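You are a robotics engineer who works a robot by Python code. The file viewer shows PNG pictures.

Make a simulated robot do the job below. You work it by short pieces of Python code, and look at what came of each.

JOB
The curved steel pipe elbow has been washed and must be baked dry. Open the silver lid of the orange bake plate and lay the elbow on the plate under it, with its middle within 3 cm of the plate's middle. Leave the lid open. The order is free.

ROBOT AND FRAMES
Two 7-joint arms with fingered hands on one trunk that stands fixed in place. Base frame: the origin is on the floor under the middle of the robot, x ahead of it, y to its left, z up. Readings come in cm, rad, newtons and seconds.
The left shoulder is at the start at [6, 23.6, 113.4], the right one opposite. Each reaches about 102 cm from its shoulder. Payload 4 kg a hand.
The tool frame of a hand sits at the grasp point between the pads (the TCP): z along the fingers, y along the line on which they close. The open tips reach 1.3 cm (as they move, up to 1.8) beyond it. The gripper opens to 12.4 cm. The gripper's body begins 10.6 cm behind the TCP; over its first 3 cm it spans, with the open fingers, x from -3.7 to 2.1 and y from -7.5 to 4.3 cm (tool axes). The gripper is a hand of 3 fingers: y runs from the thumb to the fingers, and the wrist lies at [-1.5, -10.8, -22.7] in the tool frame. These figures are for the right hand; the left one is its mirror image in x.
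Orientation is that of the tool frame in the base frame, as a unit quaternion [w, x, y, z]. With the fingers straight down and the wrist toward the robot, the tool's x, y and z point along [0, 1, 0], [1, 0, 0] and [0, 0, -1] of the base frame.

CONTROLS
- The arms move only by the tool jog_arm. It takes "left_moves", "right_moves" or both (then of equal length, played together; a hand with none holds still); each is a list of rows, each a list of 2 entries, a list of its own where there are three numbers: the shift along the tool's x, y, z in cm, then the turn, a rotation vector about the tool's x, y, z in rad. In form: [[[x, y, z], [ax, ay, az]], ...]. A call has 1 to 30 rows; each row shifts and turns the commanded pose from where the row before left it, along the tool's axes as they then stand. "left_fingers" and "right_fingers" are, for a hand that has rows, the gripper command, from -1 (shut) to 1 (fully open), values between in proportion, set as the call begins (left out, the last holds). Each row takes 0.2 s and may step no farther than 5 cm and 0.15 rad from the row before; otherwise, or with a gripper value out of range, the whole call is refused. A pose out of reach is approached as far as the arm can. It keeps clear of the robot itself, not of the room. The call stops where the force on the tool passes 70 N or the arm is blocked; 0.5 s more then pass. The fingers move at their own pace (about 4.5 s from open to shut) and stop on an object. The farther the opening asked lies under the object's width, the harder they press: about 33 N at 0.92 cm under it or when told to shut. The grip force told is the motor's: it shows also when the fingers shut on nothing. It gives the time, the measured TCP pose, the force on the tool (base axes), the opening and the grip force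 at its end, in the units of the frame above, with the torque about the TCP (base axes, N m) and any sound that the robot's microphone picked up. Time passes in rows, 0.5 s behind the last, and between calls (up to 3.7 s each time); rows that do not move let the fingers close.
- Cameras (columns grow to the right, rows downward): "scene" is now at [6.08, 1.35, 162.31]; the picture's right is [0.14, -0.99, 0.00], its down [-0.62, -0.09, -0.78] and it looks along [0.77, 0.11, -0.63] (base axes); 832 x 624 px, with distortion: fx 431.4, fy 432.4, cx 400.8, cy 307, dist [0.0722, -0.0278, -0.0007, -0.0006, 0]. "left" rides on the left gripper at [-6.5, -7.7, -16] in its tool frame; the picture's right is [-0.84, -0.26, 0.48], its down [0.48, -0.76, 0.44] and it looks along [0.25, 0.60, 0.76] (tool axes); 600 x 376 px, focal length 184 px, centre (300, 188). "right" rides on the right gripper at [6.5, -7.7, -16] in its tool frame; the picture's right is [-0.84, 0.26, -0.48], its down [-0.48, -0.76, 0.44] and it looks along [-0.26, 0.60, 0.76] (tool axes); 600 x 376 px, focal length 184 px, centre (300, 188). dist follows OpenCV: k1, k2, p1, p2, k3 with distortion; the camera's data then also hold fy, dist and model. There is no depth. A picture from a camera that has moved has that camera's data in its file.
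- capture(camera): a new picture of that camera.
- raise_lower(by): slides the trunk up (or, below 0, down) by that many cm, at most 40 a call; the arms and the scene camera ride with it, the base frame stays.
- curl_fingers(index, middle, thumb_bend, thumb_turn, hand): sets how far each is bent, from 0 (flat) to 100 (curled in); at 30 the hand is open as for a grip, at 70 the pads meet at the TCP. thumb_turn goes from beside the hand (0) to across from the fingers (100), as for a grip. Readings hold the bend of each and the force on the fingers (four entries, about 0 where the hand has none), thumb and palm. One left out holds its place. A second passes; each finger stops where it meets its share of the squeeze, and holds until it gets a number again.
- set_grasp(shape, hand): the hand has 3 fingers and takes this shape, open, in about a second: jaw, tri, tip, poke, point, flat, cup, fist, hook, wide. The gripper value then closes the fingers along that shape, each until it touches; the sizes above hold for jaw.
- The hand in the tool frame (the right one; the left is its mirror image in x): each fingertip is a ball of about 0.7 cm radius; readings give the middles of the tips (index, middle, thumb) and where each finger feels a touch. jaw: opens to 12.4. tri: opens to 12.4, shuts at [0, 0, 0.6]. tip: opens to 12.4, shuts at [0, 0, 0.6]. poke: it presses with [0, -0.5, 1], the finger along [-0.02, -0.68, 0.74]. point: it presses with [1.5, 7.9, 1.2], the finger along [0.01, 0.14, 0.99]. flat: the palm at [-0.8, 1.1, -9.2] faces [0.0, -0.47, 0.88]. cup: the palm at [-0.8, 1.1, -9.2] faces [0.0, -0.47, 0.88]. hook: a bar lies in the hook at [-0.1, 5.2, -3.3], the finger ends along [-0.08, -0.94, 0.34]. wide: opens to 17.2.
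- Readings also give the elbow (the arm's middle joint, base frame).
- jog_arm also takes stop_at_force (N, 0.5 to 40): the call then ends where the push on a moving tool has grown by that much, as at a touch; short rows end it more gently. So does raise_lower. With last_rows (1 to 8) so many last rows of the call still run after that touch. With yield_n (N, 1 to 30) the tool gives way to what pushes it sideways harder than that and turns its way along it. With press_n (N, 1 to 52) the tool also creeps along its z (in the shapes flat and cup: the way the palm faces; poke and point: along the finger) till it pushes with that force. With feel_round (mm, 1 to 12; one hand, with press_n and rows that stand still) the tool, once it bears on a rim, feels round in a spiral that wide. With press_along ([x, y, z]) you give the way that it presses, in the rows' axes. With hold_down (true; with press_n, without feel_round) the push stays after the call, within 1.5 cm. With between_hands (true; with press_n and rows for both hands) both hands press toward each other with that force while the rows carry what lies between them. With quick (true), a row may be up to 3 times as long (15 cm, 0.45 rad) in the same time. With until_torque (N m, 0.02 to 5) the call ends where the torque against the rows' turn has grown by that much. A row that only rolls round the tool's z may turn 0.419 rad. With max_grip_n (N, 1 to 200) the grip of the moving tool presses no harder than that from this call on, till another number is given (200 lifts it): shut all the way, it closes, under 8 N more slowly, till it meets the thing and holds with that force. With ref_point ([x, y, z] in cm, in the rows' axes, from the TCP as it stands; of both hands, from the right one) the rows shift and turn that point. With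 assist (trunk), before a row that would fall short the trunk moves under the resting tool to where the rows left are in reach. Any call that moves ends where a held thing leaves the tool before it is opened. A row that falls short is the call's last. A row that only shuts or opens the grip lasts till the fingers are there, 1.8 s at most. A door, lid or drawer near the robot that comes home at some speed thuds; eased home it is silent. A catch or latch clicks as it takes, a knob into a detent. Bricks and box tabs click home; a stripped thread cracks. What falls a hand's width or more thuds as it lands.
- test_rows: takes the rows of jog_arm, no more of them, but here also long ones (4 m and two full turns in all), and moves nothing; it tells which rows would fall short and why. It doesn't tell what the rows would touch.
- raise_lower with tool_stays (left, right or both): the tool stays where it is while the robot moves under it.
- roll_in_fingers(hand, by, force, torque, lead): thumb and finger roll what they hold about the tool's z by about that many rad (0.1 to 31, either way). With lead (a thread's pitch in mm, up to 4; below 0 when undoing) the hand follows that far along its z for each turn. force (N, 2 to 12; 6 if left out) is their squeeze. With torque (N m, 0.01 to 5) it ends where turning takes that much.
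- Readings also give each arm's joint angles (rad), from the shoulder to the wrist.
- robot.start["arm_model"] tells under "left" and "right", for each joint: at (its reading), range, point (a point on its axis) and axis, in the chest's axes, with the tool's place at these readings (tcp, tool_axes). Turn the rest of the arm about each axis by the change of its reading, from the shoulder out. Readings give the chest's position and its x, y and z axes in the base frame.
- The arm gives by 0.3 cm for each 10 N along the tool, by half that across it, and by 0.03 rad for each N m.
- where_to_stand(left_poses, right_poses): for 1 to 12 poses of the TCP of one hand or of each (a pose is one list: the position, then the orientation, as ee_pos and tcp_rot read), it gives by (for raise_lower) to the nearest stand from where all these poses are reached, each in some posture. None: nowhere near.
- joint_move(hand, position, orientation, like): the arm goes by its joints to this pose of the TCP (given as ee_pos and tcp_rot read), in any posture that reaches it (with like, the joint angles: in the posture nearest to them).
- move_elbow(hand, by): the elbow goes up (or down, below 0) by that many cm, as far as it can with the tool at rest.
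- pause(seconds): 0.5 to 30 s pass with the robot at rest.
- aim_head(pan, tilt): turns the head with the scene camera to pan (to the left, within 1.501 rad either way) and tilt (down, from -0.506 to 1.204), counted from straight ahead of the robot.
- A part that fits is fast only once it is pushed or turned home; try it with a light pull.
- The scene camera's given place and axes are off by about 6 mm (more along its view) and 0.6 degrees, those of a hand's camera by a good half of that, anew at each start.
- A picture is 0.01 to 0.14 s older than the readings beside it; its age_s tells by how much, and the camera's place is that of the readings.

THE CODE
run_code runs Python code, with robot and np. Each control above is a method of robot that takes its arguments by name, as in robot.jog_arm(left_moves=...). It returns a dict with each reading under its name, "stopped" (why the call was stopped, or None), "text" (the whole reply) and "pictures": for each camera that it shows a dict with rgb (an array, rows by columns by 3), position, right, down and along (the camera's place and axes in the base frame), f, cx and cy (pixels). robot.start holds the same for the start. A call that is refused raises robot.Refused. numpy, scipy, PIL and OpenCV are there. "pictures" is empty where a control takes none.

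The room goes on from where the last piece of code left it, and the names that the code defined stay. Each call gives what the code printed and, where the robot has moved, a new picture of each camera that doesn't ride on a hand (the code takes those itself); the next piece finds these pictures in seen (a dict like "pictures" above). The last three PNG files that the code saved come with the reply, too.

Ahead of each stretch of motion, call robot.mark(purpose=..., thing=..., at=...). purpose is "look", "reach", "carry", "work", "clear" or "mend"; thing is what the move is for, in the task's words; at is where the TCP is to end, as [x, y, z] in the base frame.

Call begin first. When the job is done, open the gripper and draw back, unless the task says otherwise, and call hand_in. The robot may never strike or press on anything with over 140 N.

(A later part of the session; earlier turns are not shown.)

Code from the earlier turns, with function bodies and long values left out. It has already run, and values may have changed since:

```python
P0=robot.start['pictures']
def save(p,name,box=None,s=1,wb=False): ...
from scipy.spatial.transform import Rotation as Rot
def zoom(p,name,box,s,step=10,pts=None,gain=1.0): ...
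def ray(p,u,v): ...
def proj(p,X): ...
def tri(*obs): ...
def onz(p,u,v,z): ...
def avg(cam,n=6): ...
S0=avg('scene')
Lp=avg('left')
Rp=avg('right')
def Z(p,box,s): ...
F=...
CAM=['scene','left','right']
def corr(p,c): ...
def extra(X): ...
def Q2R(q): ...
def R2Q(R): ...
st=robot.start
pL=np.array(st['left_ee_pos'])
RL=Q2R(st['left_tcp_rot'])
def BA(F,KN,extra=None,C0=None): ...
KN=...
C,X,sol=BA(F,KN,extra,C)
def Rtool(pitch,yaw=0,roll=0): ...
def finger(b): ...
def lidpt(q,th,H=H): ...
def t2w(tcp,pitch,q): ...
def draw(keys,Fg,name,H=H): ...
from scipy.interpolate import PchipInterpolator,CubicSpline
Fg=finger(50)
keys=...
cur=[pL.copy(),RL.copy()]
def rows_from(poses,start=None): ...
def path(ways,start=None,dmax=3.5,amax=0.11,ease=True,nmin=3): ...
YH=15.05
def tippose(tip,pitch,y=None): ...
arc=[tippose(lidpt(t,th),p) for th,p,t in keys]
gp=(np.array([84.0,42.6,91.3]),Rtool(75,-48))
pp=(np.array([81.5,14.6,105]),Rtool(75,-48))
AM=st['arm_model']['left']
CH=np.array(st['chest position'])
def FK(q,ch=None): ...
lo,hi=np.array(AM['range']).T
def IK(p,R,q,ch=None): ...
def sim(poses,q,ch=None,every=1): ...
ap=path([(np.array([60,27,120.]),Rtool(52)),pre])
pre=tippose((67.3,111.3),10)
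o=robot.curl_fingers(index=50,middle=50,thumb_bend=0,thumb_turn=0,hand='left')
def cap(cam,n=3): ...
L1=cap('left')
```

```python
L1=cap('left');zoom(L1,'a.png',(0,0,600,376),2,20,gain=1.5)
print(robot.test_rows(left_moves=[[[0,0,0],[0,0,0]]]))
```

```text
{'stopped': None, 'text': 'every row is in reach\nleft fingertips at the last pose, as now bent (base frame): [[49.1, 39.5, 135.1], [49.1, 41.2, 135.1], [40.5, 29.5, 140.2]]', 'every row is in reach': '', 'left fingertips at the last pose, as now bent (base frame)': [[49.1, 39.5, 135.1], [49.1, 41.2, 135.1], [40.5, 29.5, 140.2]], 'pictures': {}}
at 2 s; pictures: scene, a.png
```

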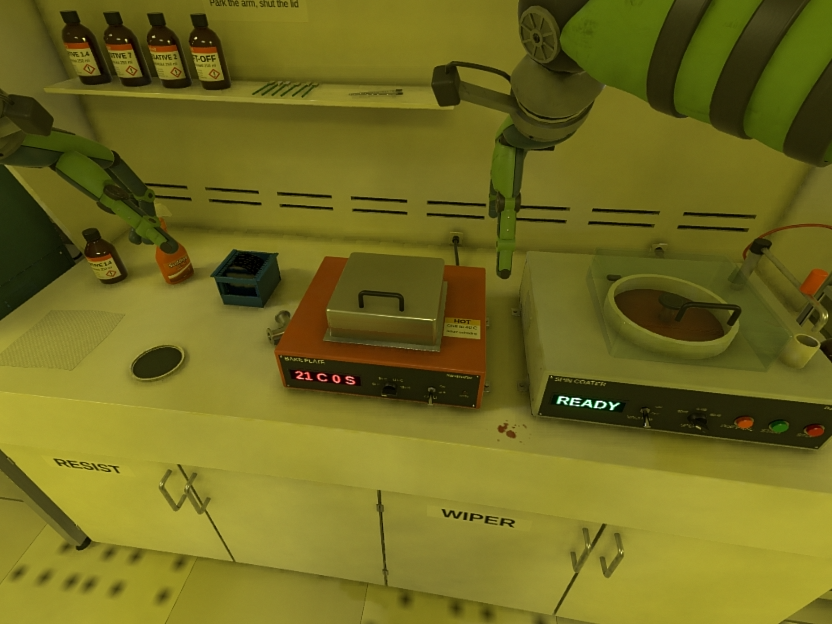

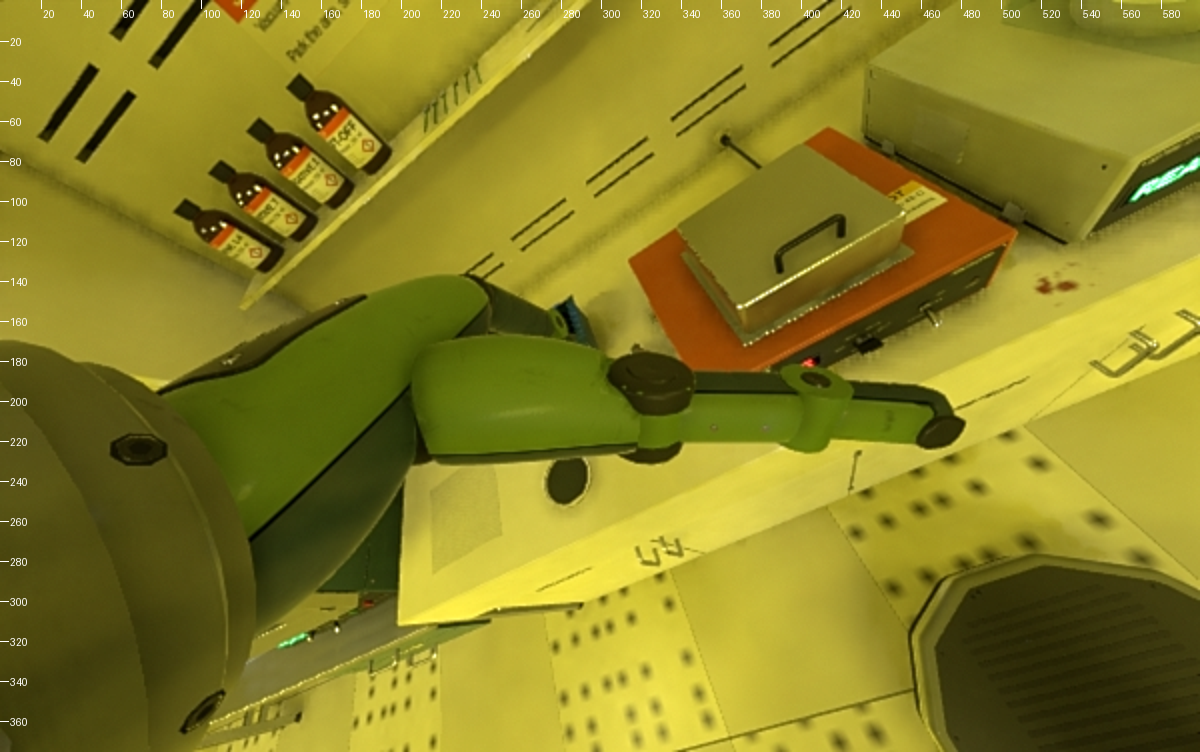

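```python
o=robot.set_grasp(shape='flat',hand='left')
def show(o):
    print('stopped:',o['stopped'])
    print('\n'.join(x for x in o['text'].split('\n') if not x.startswith(('right_','chest axes','head pan'))))
show(o)
L1=cap('left');zoom(L1,'a.png',(0,0,600,376),2,20,gain=1.5)
```

```text
stopped: None
time: 3.1
left_ee_pos: [45.24, 40.19, 135.7]
left_tcp_rot: [0.0, 0.707, 0.707, -0.001]
left_wrist_force: [0.0, 0.7, 0.8]
left_ft_torque: [-0.02, -0.01, 0.02]
left_finger_gap: 11.8
left_grip_force: 0.0
left_shape: flat
left_bend: [1.0, 1.0, 98.0, 2.0]
left_finger forces: [0.1, 0.0, 0.0, 0.0, 0.1, 0.1]
left_fingertips: [[-1.18, 11.99, -2.57], [1.08, 12.95, -1.78], [-5.68, 7.62, -5.33]]
left_joint angles: [0.244, -0.295, 0.129, 1.717, -0.201, 1.033, -0.182]
left_elbow: [-1.34, 34.81, 150.94]
trunk travel left (down, up): [-49.7, 9.3]
chest position: [0.08, -0.08, 113.37]
at 3 s; pictures: scene, a.png
```

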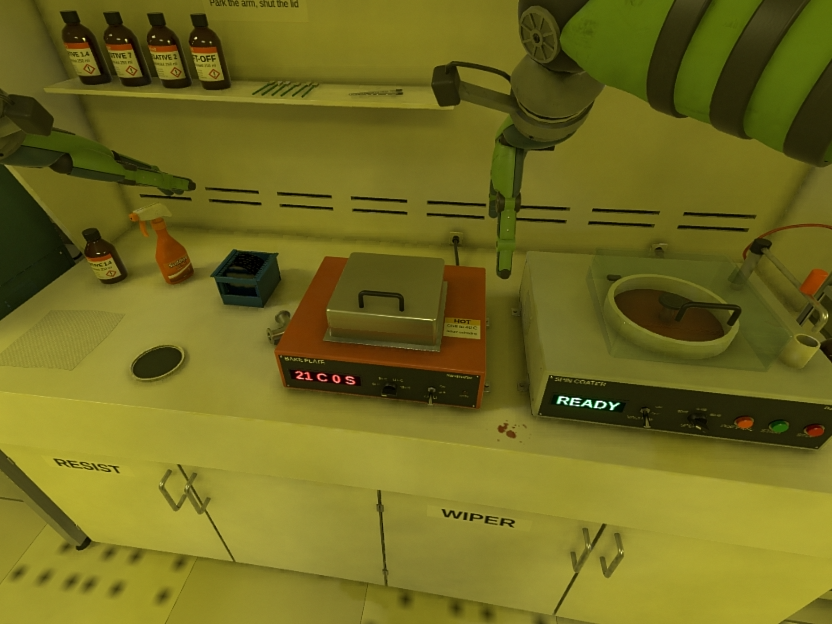

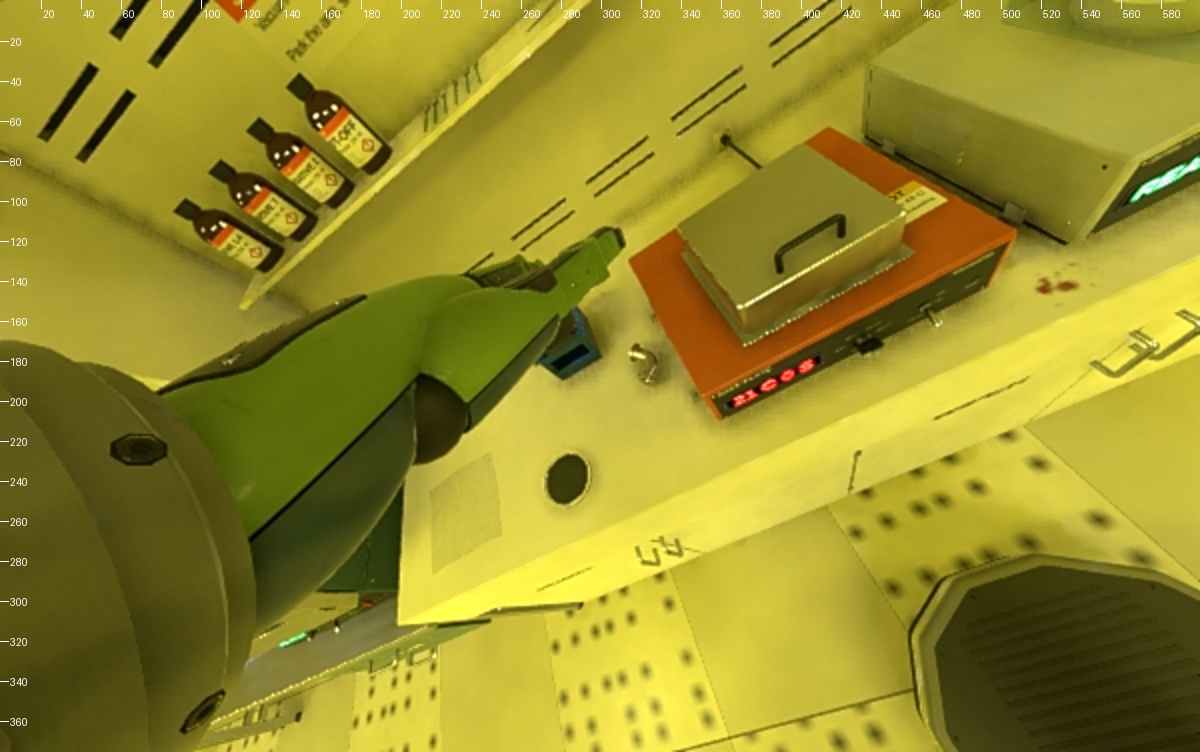

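```python
o=robot.curl_fingers(index=50,middle=50,hand='left');show(o)
L1=cap('left');S1=cap('scene');R1=cap('right')
zoom(S1,'a.png',(60,120,220,270),6,10,gain=1.7)
zoom(L1,'b.png',(200,100,360,250),6,10,gain=1.7)
```

```text
stopped: None
time: 4.5
left_ee_pos: [45.23, 40.18, 135.7]
left_tcp_rot: [0.0, 0.707, 0.707, -0.001]
left_wrist_force: [0.0, -0.1, -1.0]
left_mean force: [0.2, -0.01, -0.12]
left_ft_torque: [0.03, 0.01, 0.01]
left_finger_gap: 6.59
left_grip_force: 0.1
left_shape: fingers
left_bend: [45.0, 34.0, 100.0, 0.0]
left_finger forces: [0.0, 0.0, 0.0, 0.0, 0.0, 0.1]
left_fingertips: [[-0.86, 4.47, 0.68], [0.76, 5.99, 1.5], [-4.84, 8.03, -5.36]]
left_joint angles: [0.244, -0.295, 0.129, 1.717, -0.201, 1.033, -0.183]
left_elbow: [-1.34, 34.81, 150.94]
trunk travel left (down, up): [-49.7, 9.3]
chest position: [0.08, -0.08, 113.37]
at 5 s; pictures: scene, a.png, b.png
```

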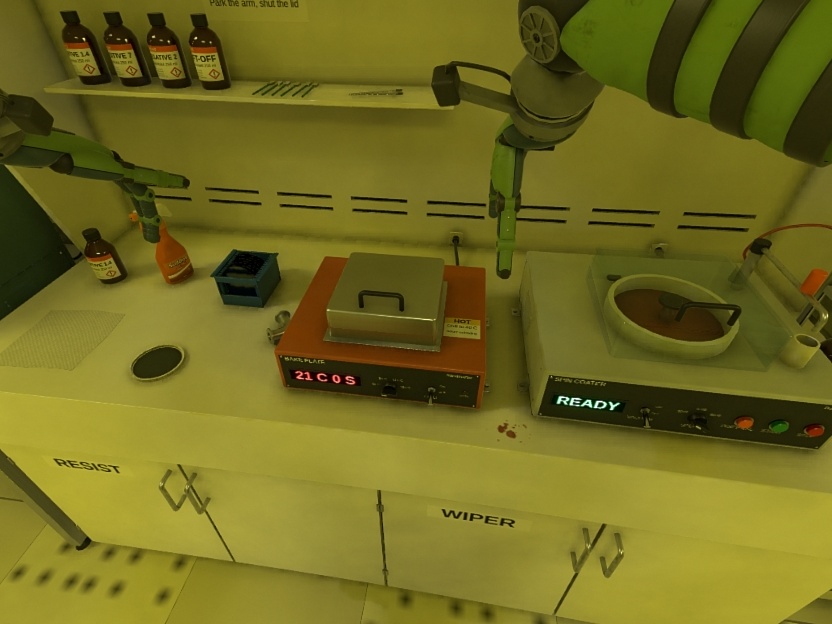

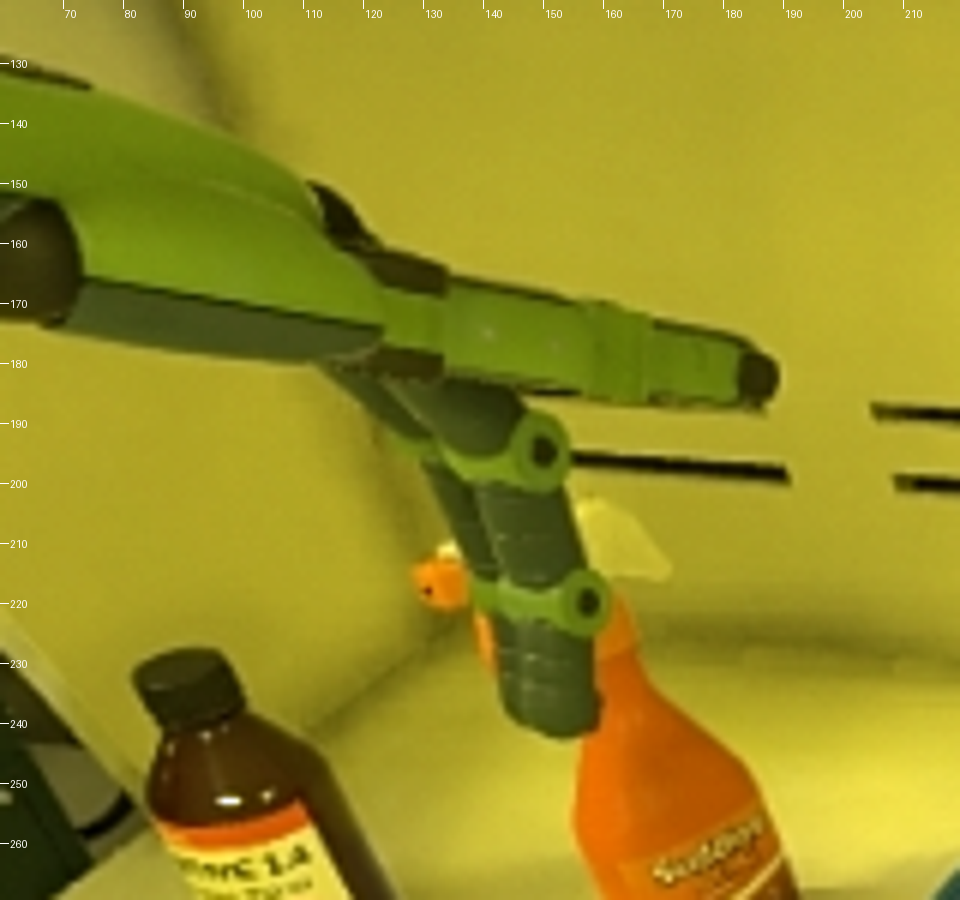

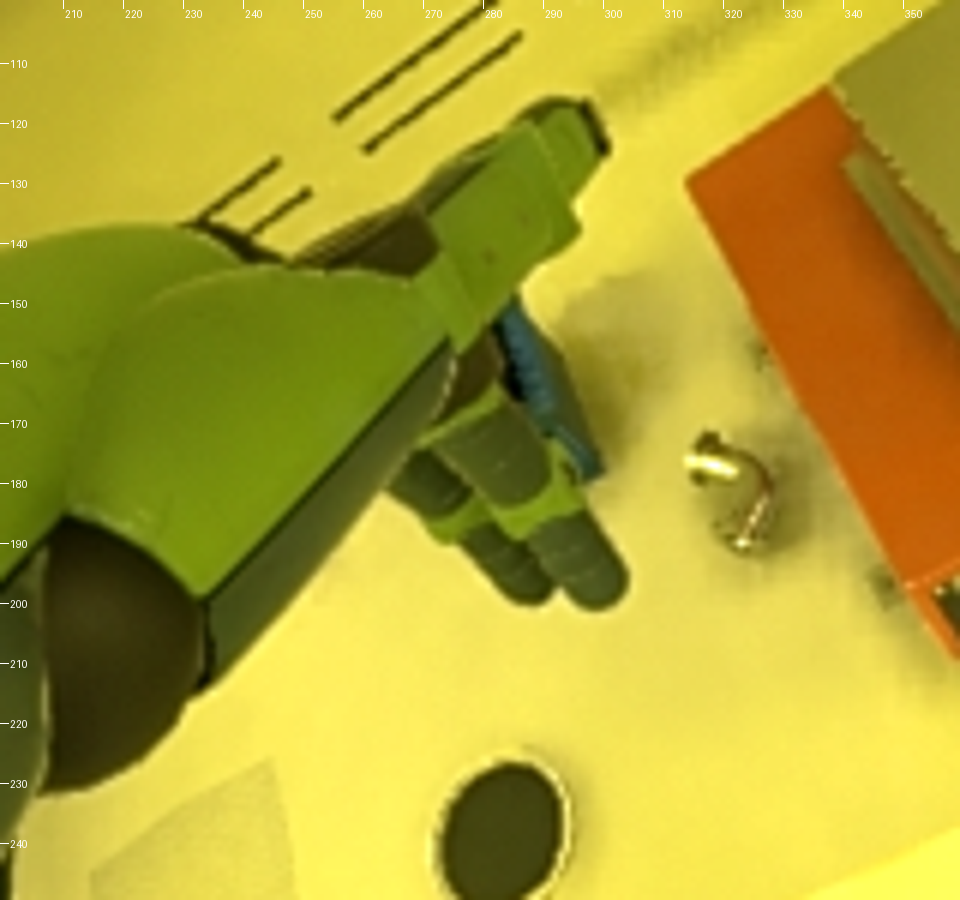

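```python
t=robot.test_rows(left_moves=[[[0,0,0],[0,0,0]]]);print(t['text'])
cur=[np.array(o['left_ee_pos']),Q2R(o['left_tcp_rot'])]
print((np.array(t['left fingertips at the last pose, as now bent (base frame)'])-cur[0])@cur[1])
L1=cap('left');S1=cap('scene')
zoom(S1,'a.png',(60,120,220,270),6,10,gain=1.7)
zoom(L1,'b.png',(200,100,360,250),6,10,gain=1.7)
print(L1['raw']['position'],Lp['position'],S1['raw']['position'],S0['position'],P0['scene']['position'])
```

```text
every row is in reach
left fingertips at the last pose, as now bent (base frame): [[49.8, 39.4, 134.9], [51.3, 41.1, 134.1], [53.4, 35.5, 141.0]]
[[-0.779  4.571  0.795]
 [ 0.922  6.072  1.59 ]
 [-4.687  8.163 -5.305]]
[ 37.64  33.65 151.56] [ 37.75  33.97 151.64] [  6.08   1.35 162.31] [  6.08   1.35 162.31] [  6.08   1.35 162.31]
at 5 s; pictures: scene, a.png, b.png
```

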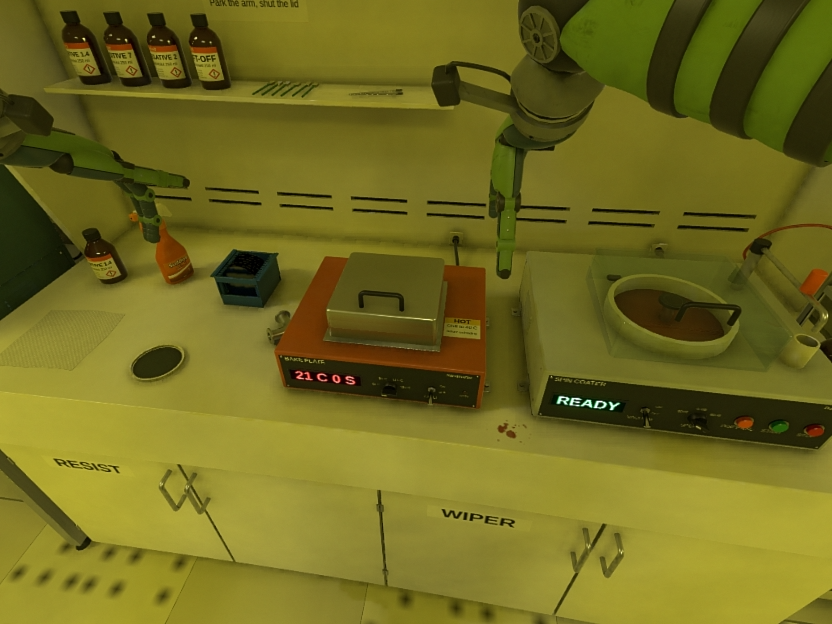

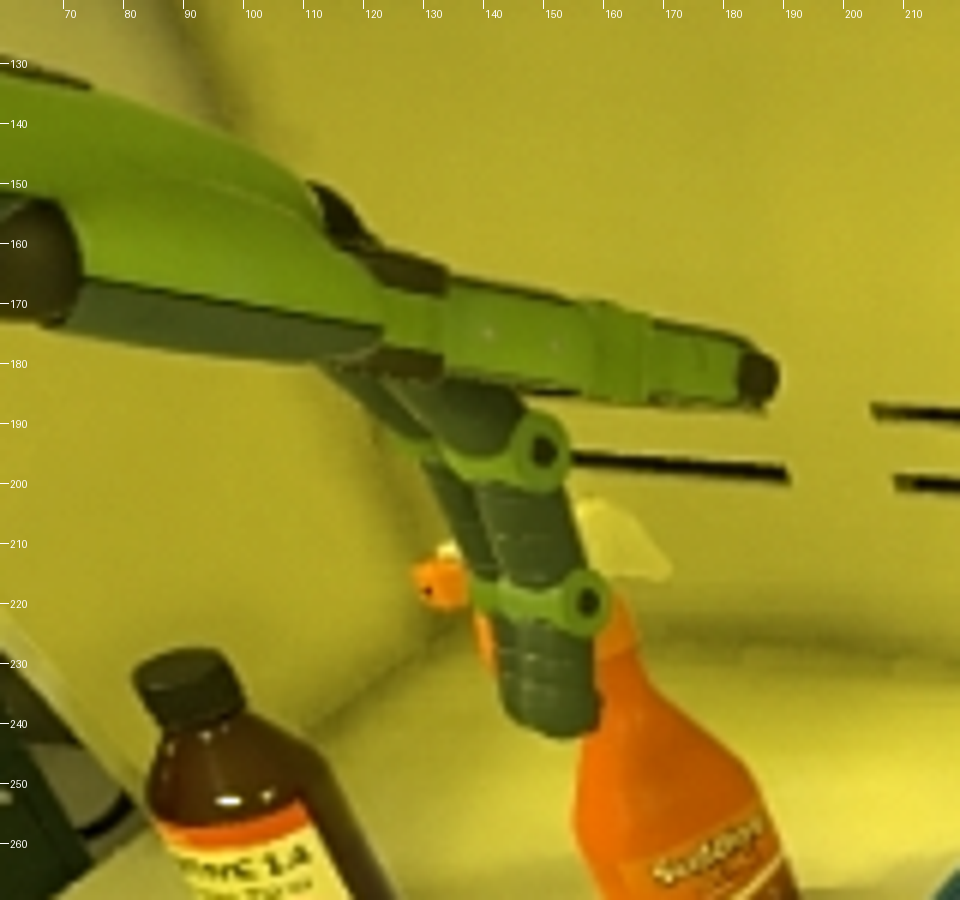

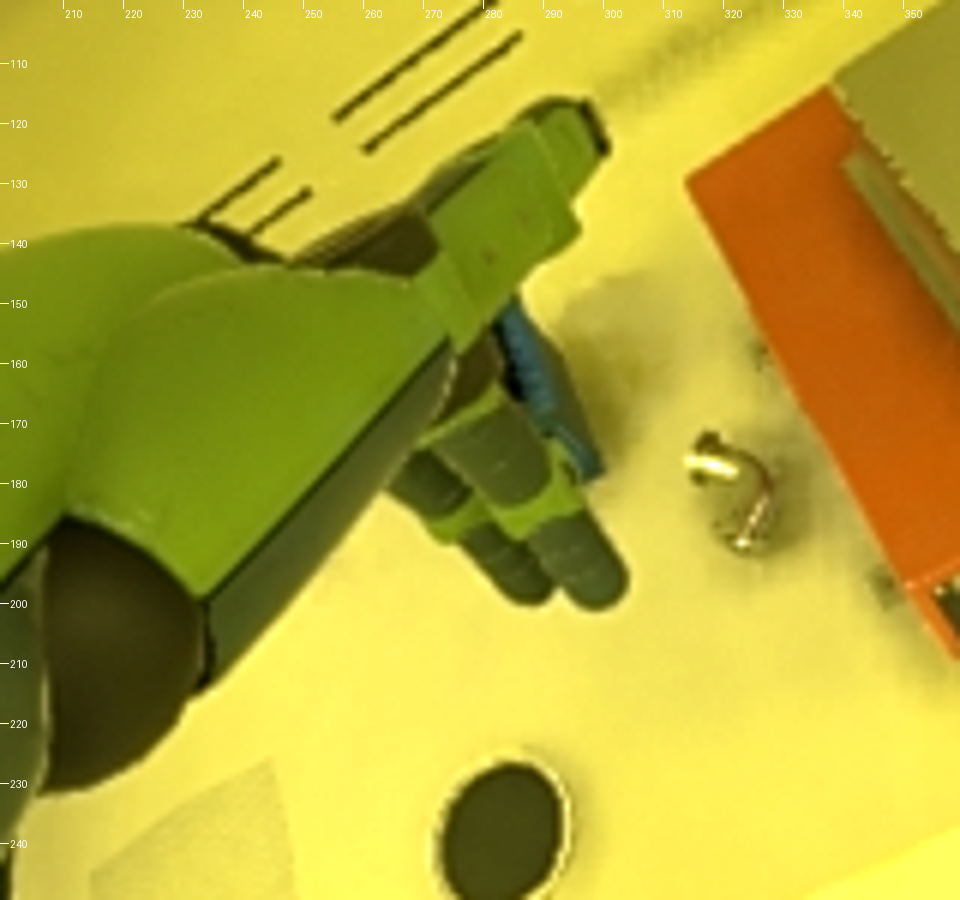

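```python
Fg=np.array([[3.07,-9.55],[5.65,-4.1],[5.0,-1.1],[3.83,0.51]])
cur=[np.array([45.3,40.25,135.67]),Rtool(90)]
pre=tippose((66.8,111.4),8)
ap=path([(np.array([60.5,27,120.]),Rtool(52)),pre])
t=robot.test_rows(left_moves=rows_from(ap))['text'];print(t)
def go(poses,**kw):
    global cur,o
    o=robot.jog_arm(left_moves=rows_from(poses),**kw)
    if o['stopped'] is None: cur=[np.array(poses[-1][0]),poses[-1][1]]
    else: cur=[np.array(o['left_ee_pos']),Q2R(o['left_tcp_rot'])]
    show(o);print('aim',poses[-1][0],'rot err',Rot.from_matrix(Q2R(o['left_tcp_rot'])@poses[-1][1].T).as_rotvec())
    return o
if t.startswith('every row'):
    robot.mark(purpose='reach',thing='handle of the silver lid',at=[float(x) for x in pre[0]])
    go(ap)
    L2=cap('left');S2=cap('scene');R2=cap('right')
    zoom(S2,'a.png',(300,250,470,400),6,10,gain=1.6)
    zoom(L2,'b.png',(200,90,440,290),5,10,gain=1.6)
    zoom(R2,'c.png',(110,100,270,230),7,10,gain=1.7)
```

```text
every row is in reach
left fingertips at the last pose, as now bent (base frame): [[67.1, 14.2, 112.0], [68.1, 15.9, 113.3], [61.6, 10.3, 116.4]]
stopped: None
time: 9.5
left_ee_pos: [66.08, 15.06, 107.63]
left_tcp_rot: [0.464, 0.532, 0.535, 0.465]
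left_wrist_force: [-0.3, 0.7, 0.3]
left_ft_torque: [-0.01, 0.0, 0.02]
left_finger_gap: 6.79
left_grip_force: 0.2
left_shape: fingers
left_bend: [50.0, 50.0, 100.0, 0.0]
left_finger forces: [0.1, 0.0, 0.0, 0.1, 0.1, 0.1]
left_fingertips: [[-0.8, 3.77, 0.53], [0.88, 3.79, 0.5], [-4.84, 8.03, -5.36]]
left_joint angles: [2.18, -1.33, 2.18, 2.293, 0.661, -1.796, 0.602]
left_elbow: [31.17, -2.5, 130.7]
left joints allow a turn about the tool's z of: [4.014, -2.793]
trunk travel left (down, up): [-49.7, 9.3]
chest position: [0.16, -0.08, 113.26]
aim [ 65.762  15.05  107.678] rot err [-0.002 -0.002  0.004]
at 10 s; pictures: scene, a.png, b.png, c.png
```

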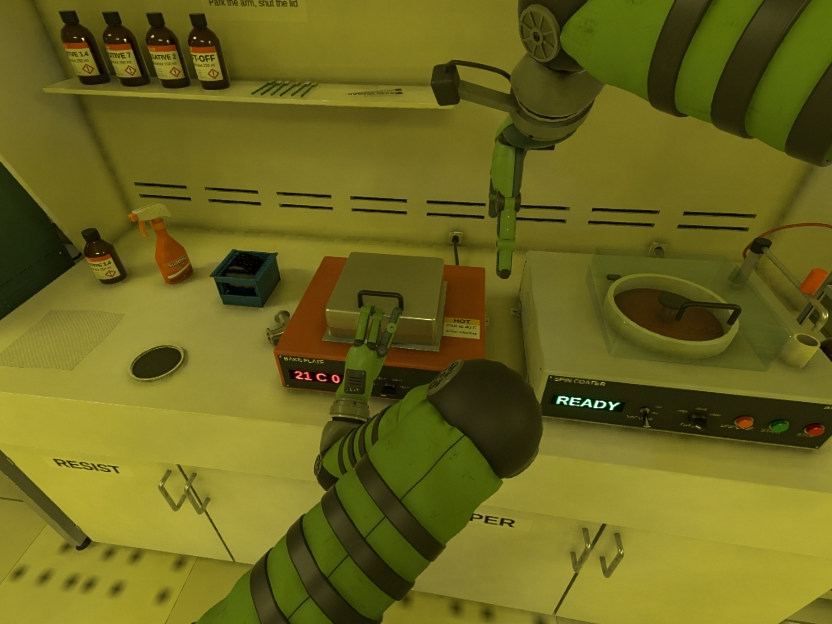

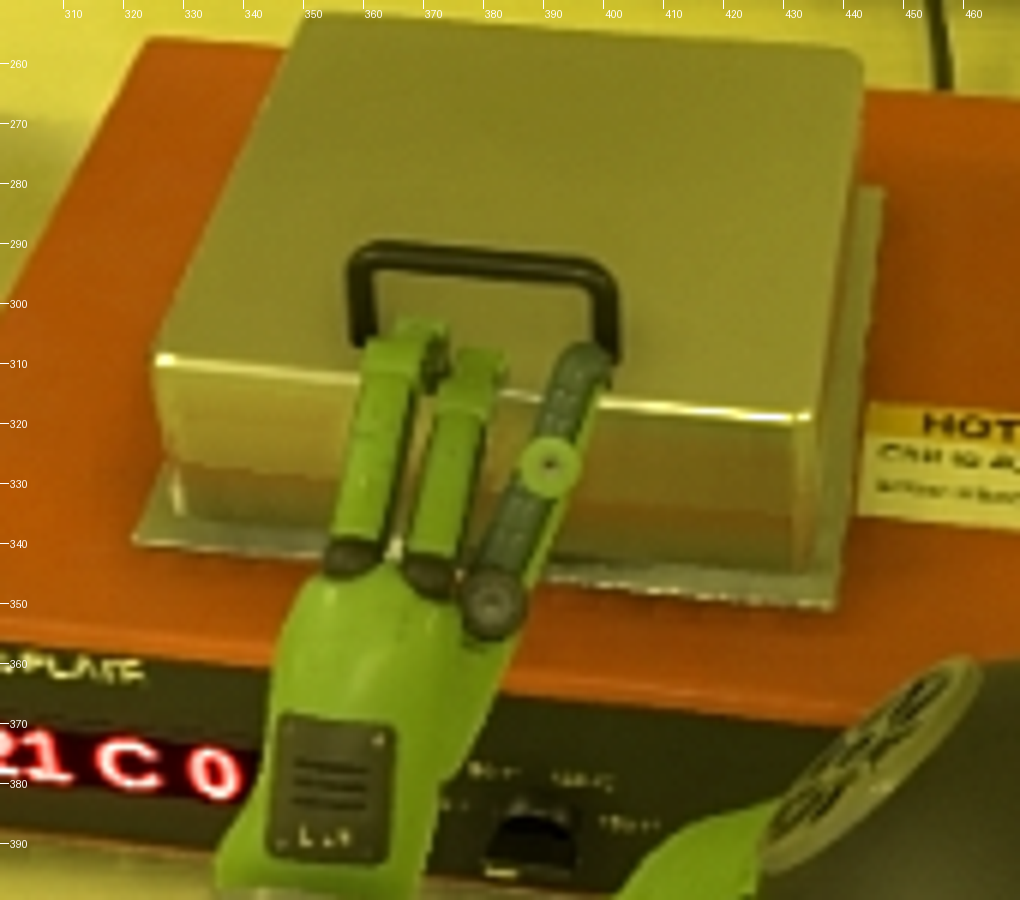

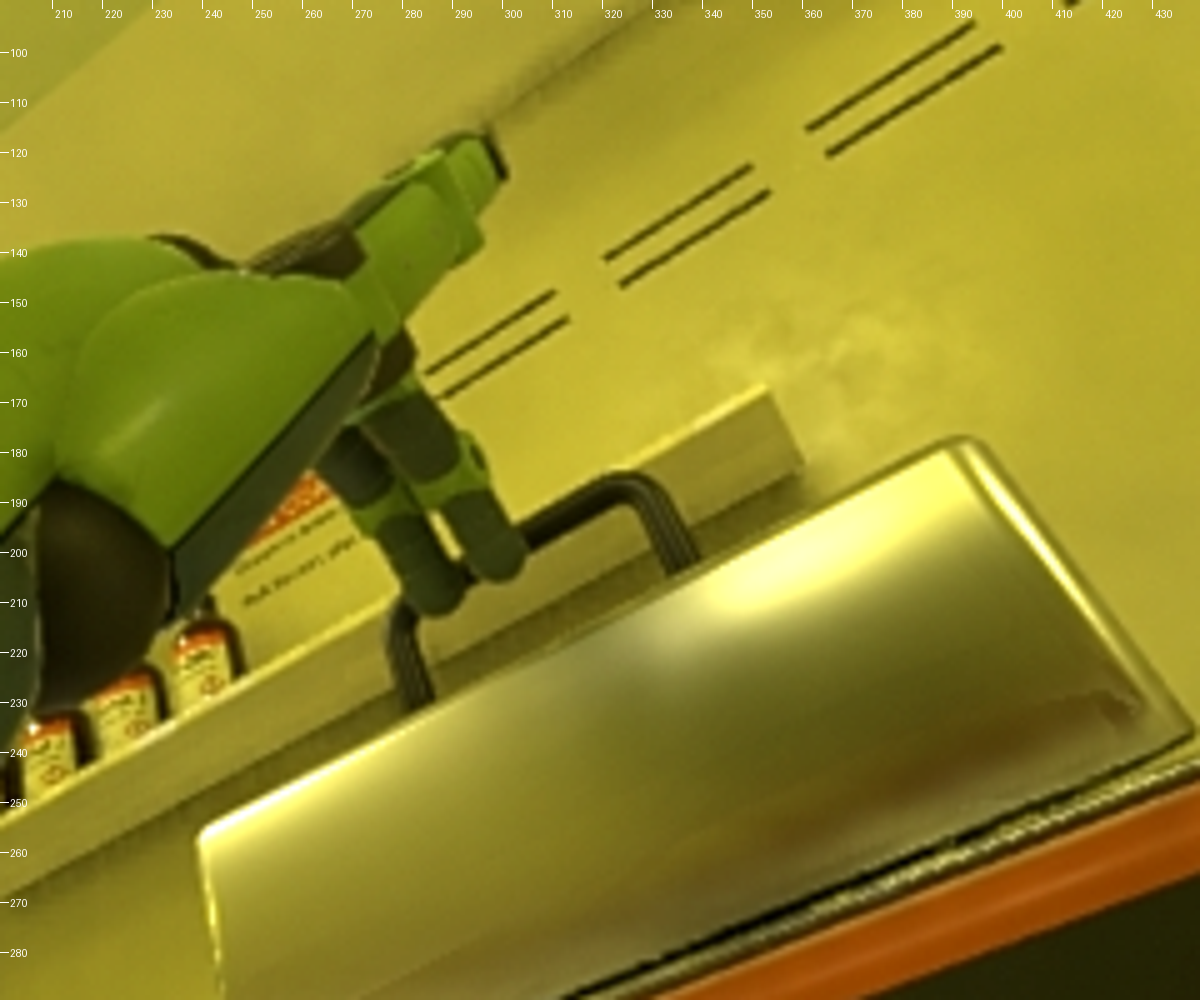

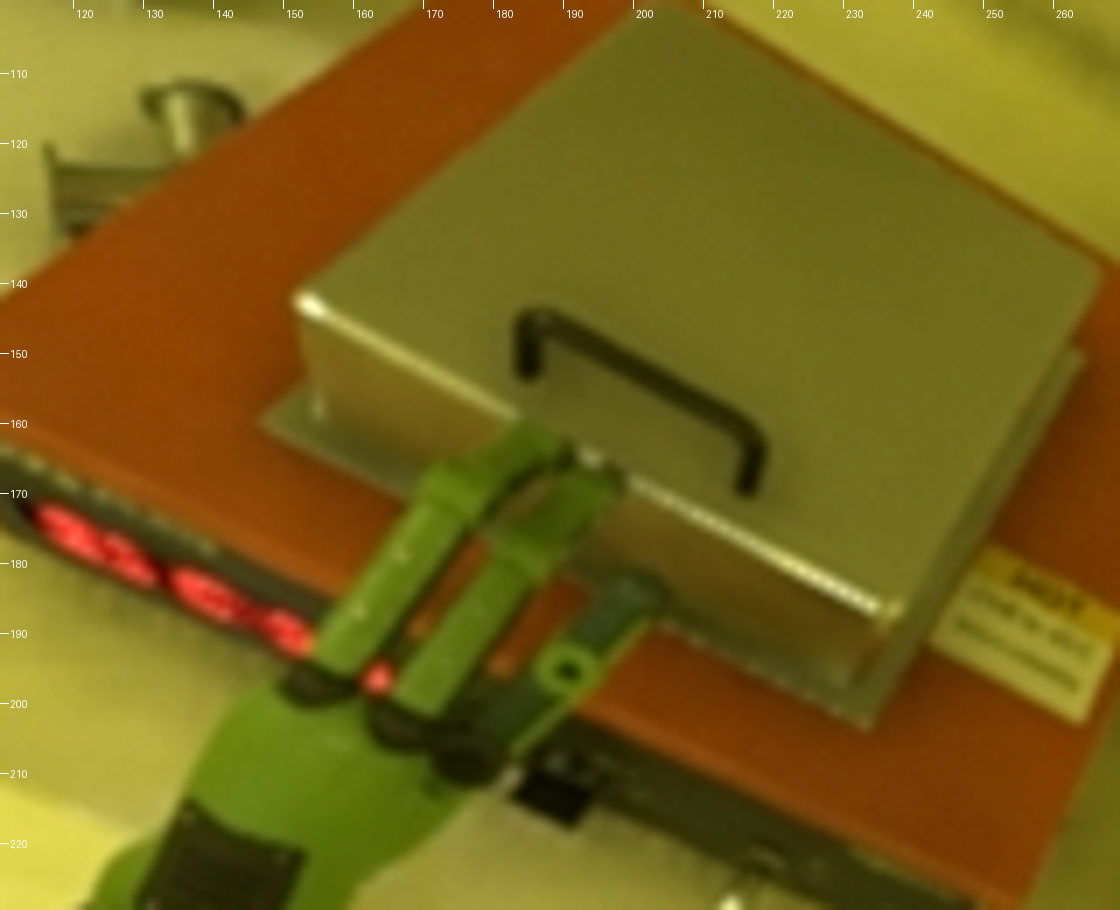

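```python
l3=Z(L2['raw'],(200,90),5);s4=Z(S2['raw'],(300,250),6);r4=Z(R2['raw'],(110,100),7)
F2={k:list(v) for k,v in F.items()}
F2['htopL'].append(l3(408,615));F2['htopR'].append(l3(625,487))
F2['lidFL'].append(l3(210,836));F2['lidFR'].append(l3(955,455))
p2=np.array(o['left_ee_pos']);Rr2=Q2R(o['left_tcp_rot'])
t2=[p2+Rr2@t for t in o['left_fingertips']]
F2['tIP']=[s4(550,465),r4(567,670)];F2['tMCP']=[s4(493,601),r4(470,754),l3(318,245)]
KN2=KN+[(t2[0],l3(497,550),.8),(t2[1],l3(436,584),.8),(t2[2],l3(477,162),1.2),(t2[2],s4(585,368),1.),(t2[2],r4(638,605),1.)]
C,X,sol=BA(F2,KN2,extra,C)
print(C,sol.cost)
for k in X: print(k,X[k].round(2))
def rec(p): 
    q=corr(p['raw'],C[CAM.index(p['cam'])]);q['raw']=p['raw'];return q
L2,S2,R2=rec(L2),rec(S2),rec(R2);Sc,Lc,Rc=corr(S0,C[0]),corr(Lp,C[1]),corr(Rp,C[2])
l3=Z(L2,(200,90),5);s4=Z(S2,(300,250),6);r4=Z(R2,(110,100),7)
def ony(ob,y):
    o_,d=ray(*ob);return o_+d*(y-o_[1])/d[1]
for k,v in {'iDIP':[l3(474,452),s4(503,372)],'mDIP':[l3(412,478),s4(445,343)],'iPIP':[s4(462,402),r4(525,552)],'mPIP':[s4(392,362),r4(447,492)],'mMCP':[s4(354,557),r4(320,685)],'iMCP':[s4(430,578),r4(404,724)]}.items():
    Xx,e=tri(*v);print(k,(Rr2.T@(Xx-p2)).round(2),e)
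for k,ob,x in[('iDIP',l3(474,452),-1.55),('iDIPc',l3(450,472),-.85),('mDIPc',l3(392,503),.95),('mPIPr',r4(447,492),1.1),('iPIPr',r4(525,552),-1.0),('mPIPs',s4(392,365),1.1),('iPIPs',s4(462,402),-1.)]:
    print(k,(Rr2.T@(ony(ob,p2[1]+x)-p2)).round(2))
def bar_xz(obs):
    A=[];b=[]
    for ob in obs:
        o_,d=ray(*ob);n=np.array([-d[2],d[0]]);n/=np.linalg.norm(n);A.append(n);b.append(n@o_[[0,2]])
    return np.linalg.lstsq(np.array(A),np.array(b),rcond=None)[0]
print('bar',bar_xz([l3(560,518),s4(480,262),r4(645,372)]))
for ob in[l3(560,502),l3(560,534)]:
    o_,d=ray(*ob);print('bar edge',o_+d*(70.9-o_[0])/d[0])
for ob in[l3(560,635),l3(900,857)]:
    o_,d=ray(*ob);print('lid edge',o_+d*(69.3-o_[0])/d[0])
```

```text
[[ 0.613 -0.138  0.123  0.007 -0.017 -0.001]
 [ 0.381 -0.018 -0.128  0.003  0.002  0.003]
 [ 0.068 -0.09  -0.238  0.008  0.001 -0.   ]] 38.931247313029175
boxFL [ 64.09  35.92 101.6 ]
boxFR [ 64.2   -5.77 101.73]
boxBL [ 99.92  36.22 101.65]
boxBR [ 99.82  -5.71 101.79]
botFL [64.13 35.78 90.8 ]
botFR [64.27 -5.8  90.82]
plFL [ 67.76  26.97 102.29]
plFR [ 67.78   3.14 102.36]
plBR [ 91.54   3.26 102.65]
lidFL [ 69.28  25.54 109.19]
lidFR [ 69.34   4.68 109.17]
lidBL [ 90.23  26.   109.54]
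lidBR [ 90.57   4.38 109.5 ]
hfootL [ 70.8   19.16 109.48]
hfootR [ 70.81  11.11 109.53]
htopL [ 70.78  18.86 112.9 ]
htopR [ 70.77  11.32 112.96]
labFR [ 72.74  -4.67 102.2 ]
labBR [ 78.77  -4.61 102.24]
sw [61.06  4.11 94.6 ]
plug [126.42   2.78  94.34]
tIP [ 59.52  10.87 114.86]
tMCP [ 57.3   11.82 111.75]
iDIP [-1.64  5.25 -1.25] [0.01, 0.01]
mDIP [ 0.19  5.88 -0.88] [0.01, 0.01]
iPIP [-1.16  6.21 -4.62] [0.07, 0.07]
mPIP [ 0.9   7.55 -4.89] [0.03, 0.03]
mMCP [ 0.86  4.28 -9.96] [0.06, 0.06]
iMCP [-1.19  3.6  -9.66] [0.06, 0.06]
iDIP [-1.56  5.42 -1.07]
iDIPc [-0.86  5.28 -1.05]
mDIPc [ 0.94  5.72 -0.67]
mPIPr [ 1.1   7.1  -4.59]
iPIPr [-1.    5.46 -4.16]
mPIPs [ 1.1   6.87 -3.99]
iPIPs [-1.    5.98 -4.24]
bar [ 70.696 113.147]
bar edge [ 70.9    13.382 113.675]
bar edge [ 70.9    13.734 112.824]
lid edge [ 69.3    14.298 109.68 ]
lid edge [ 69.3     9.643 102.586]
at 10 s; pictures: none, as the robot has not moved
```

```python
BAR=np.array([70.8,113.2]);H=np.array([91.2,102.9]);TOP=109.8
FI=np.array([[3.1,-9.55],[5.6,-4.1],[5.2,-1.1],[3.8,.5]]);FM=np.array([[3.7,-9.8],[6.75,-4.1],[5.7,-.8],[3.8,.5]]);Fg=FI
keys=[(0,2,(70.6,110.9)),(20,4,(71.6,111.1)),(45,14,(72.8,111.3)),(65,28,(72.8,111.5)),(80,38,(72.6,111.7)),(95,47,(72,111.7)),(105,50,(71.3,111.7))]
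arc=[tippose(lidpt(t,th,H),p) for th,p,t in keys]
print(robot.test_rows(left_moves=rows_from(arc))['text'])
qn=np.array(o['left_joint angles'])
_=sim(arc,qn)
print('other branch')
for q0 in ([qn[0]-np.pi,-qn[1],qn[2]-np.pi,*qn[3:]],[-0.6,.7,-.6,2.3,0,-1.8,0],[0,.7,0.3,2.3,0,-1.8,0],[0.5,1.0,0.9,2.3,0,-1.8,0],[0.7,1.6,1.4,2.3,-.8,-1.4,0]):
    q,e=IK(*cur,q0);print(q.round(2),round(e,2),FK(q)[2][3].round(0))
```

```text
left hand would fall short: row 5, 6, 7 (row 5: joint 1, 2 at its end (1 is at the shoulder); short by 2.2 cm and 0.07 rad; another posture of the arm reaches the last pose; with assist the robot looks for a place from which the rows are in reach)
left fingertips at the last pose, as now bent (base frame): [[104.9, 14.3, 119.8], [104.9, 16.0, 119.8], [104.4, 10.3, 127.0]]
[ 70.   15.  107.1] [ 2.25 -1.44  2.16  2.12  0.74 -1.8   0.61] 0.01 elbow [ 33.  -3. 126.] wrist [47. 17. 97.]
[ 74.8  15.  113.6] [ 2.21 -1.32  2.05  2.04  0.59 -1.61  0.56] 0.01 elbow [ 32.  -1. 131.] wrist [ 51.  17. 104.]
[ 82.7  15.  118.3] [ 2.22 -1.19  1.97  1.85  0.37 -1.23  0.48] 0.0 elbow [ 32.   2. 135.] wrist [ 58.  17. 113.]
[ 89.   15.  120.1] [ 2.25 -1.16  1.89  1.62  0.15 -0.79  0.59] 0.47 elbow [ 32.   4. 136.] wrist [ 64.  16. 121.]
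[ 93.9  15.  120.1] [ 2.25 -1.27  1.74  1.36 -0.2  -0.5   1.06] 6.75 elbow [ 33.   2. 133.] wrist [ 68.  12. 127.]
[ 98.5  15.  119. ] [ 2.25 -1.34  1.64  1.11 -0.8  -0.4   1.75] 17.89 elbow [ 33.   1. 131.] wrist [ 70.   5. 132.]
[101.6  15.  117.8] [ 2.25 -1.39  1.58  0.98 -1.   -0.42  2.05] 25.3 elbow [ 34.  -0. 130.] wrist [ 71.   1. 134.]
other branch
[-0.96  1.33 -0.96  2.3   0.66 -1.8   0.61] 0.0 [ 31.  -2. 130.]
[-0.61  1.02 -0.59  2.3   0.32 -2.01  0.16] 0.7 [ 36.  12. 137.]
[ 0.07  0.88  0.13  2.3  -0.23 -2.01 -0.51] 1.87 [ 39.  33. 134.]
[ 0.25  0.91  0.32  2.3  -0.36 -2.01 -0.68] 0.1 [ 39.  38. 131.]
[ 0.54  1.04  0.62  2.3  -0.57 -1.88 -0.95] 0.0 [ 38.  45. 124.]
at 10 s; pictures: scene
```

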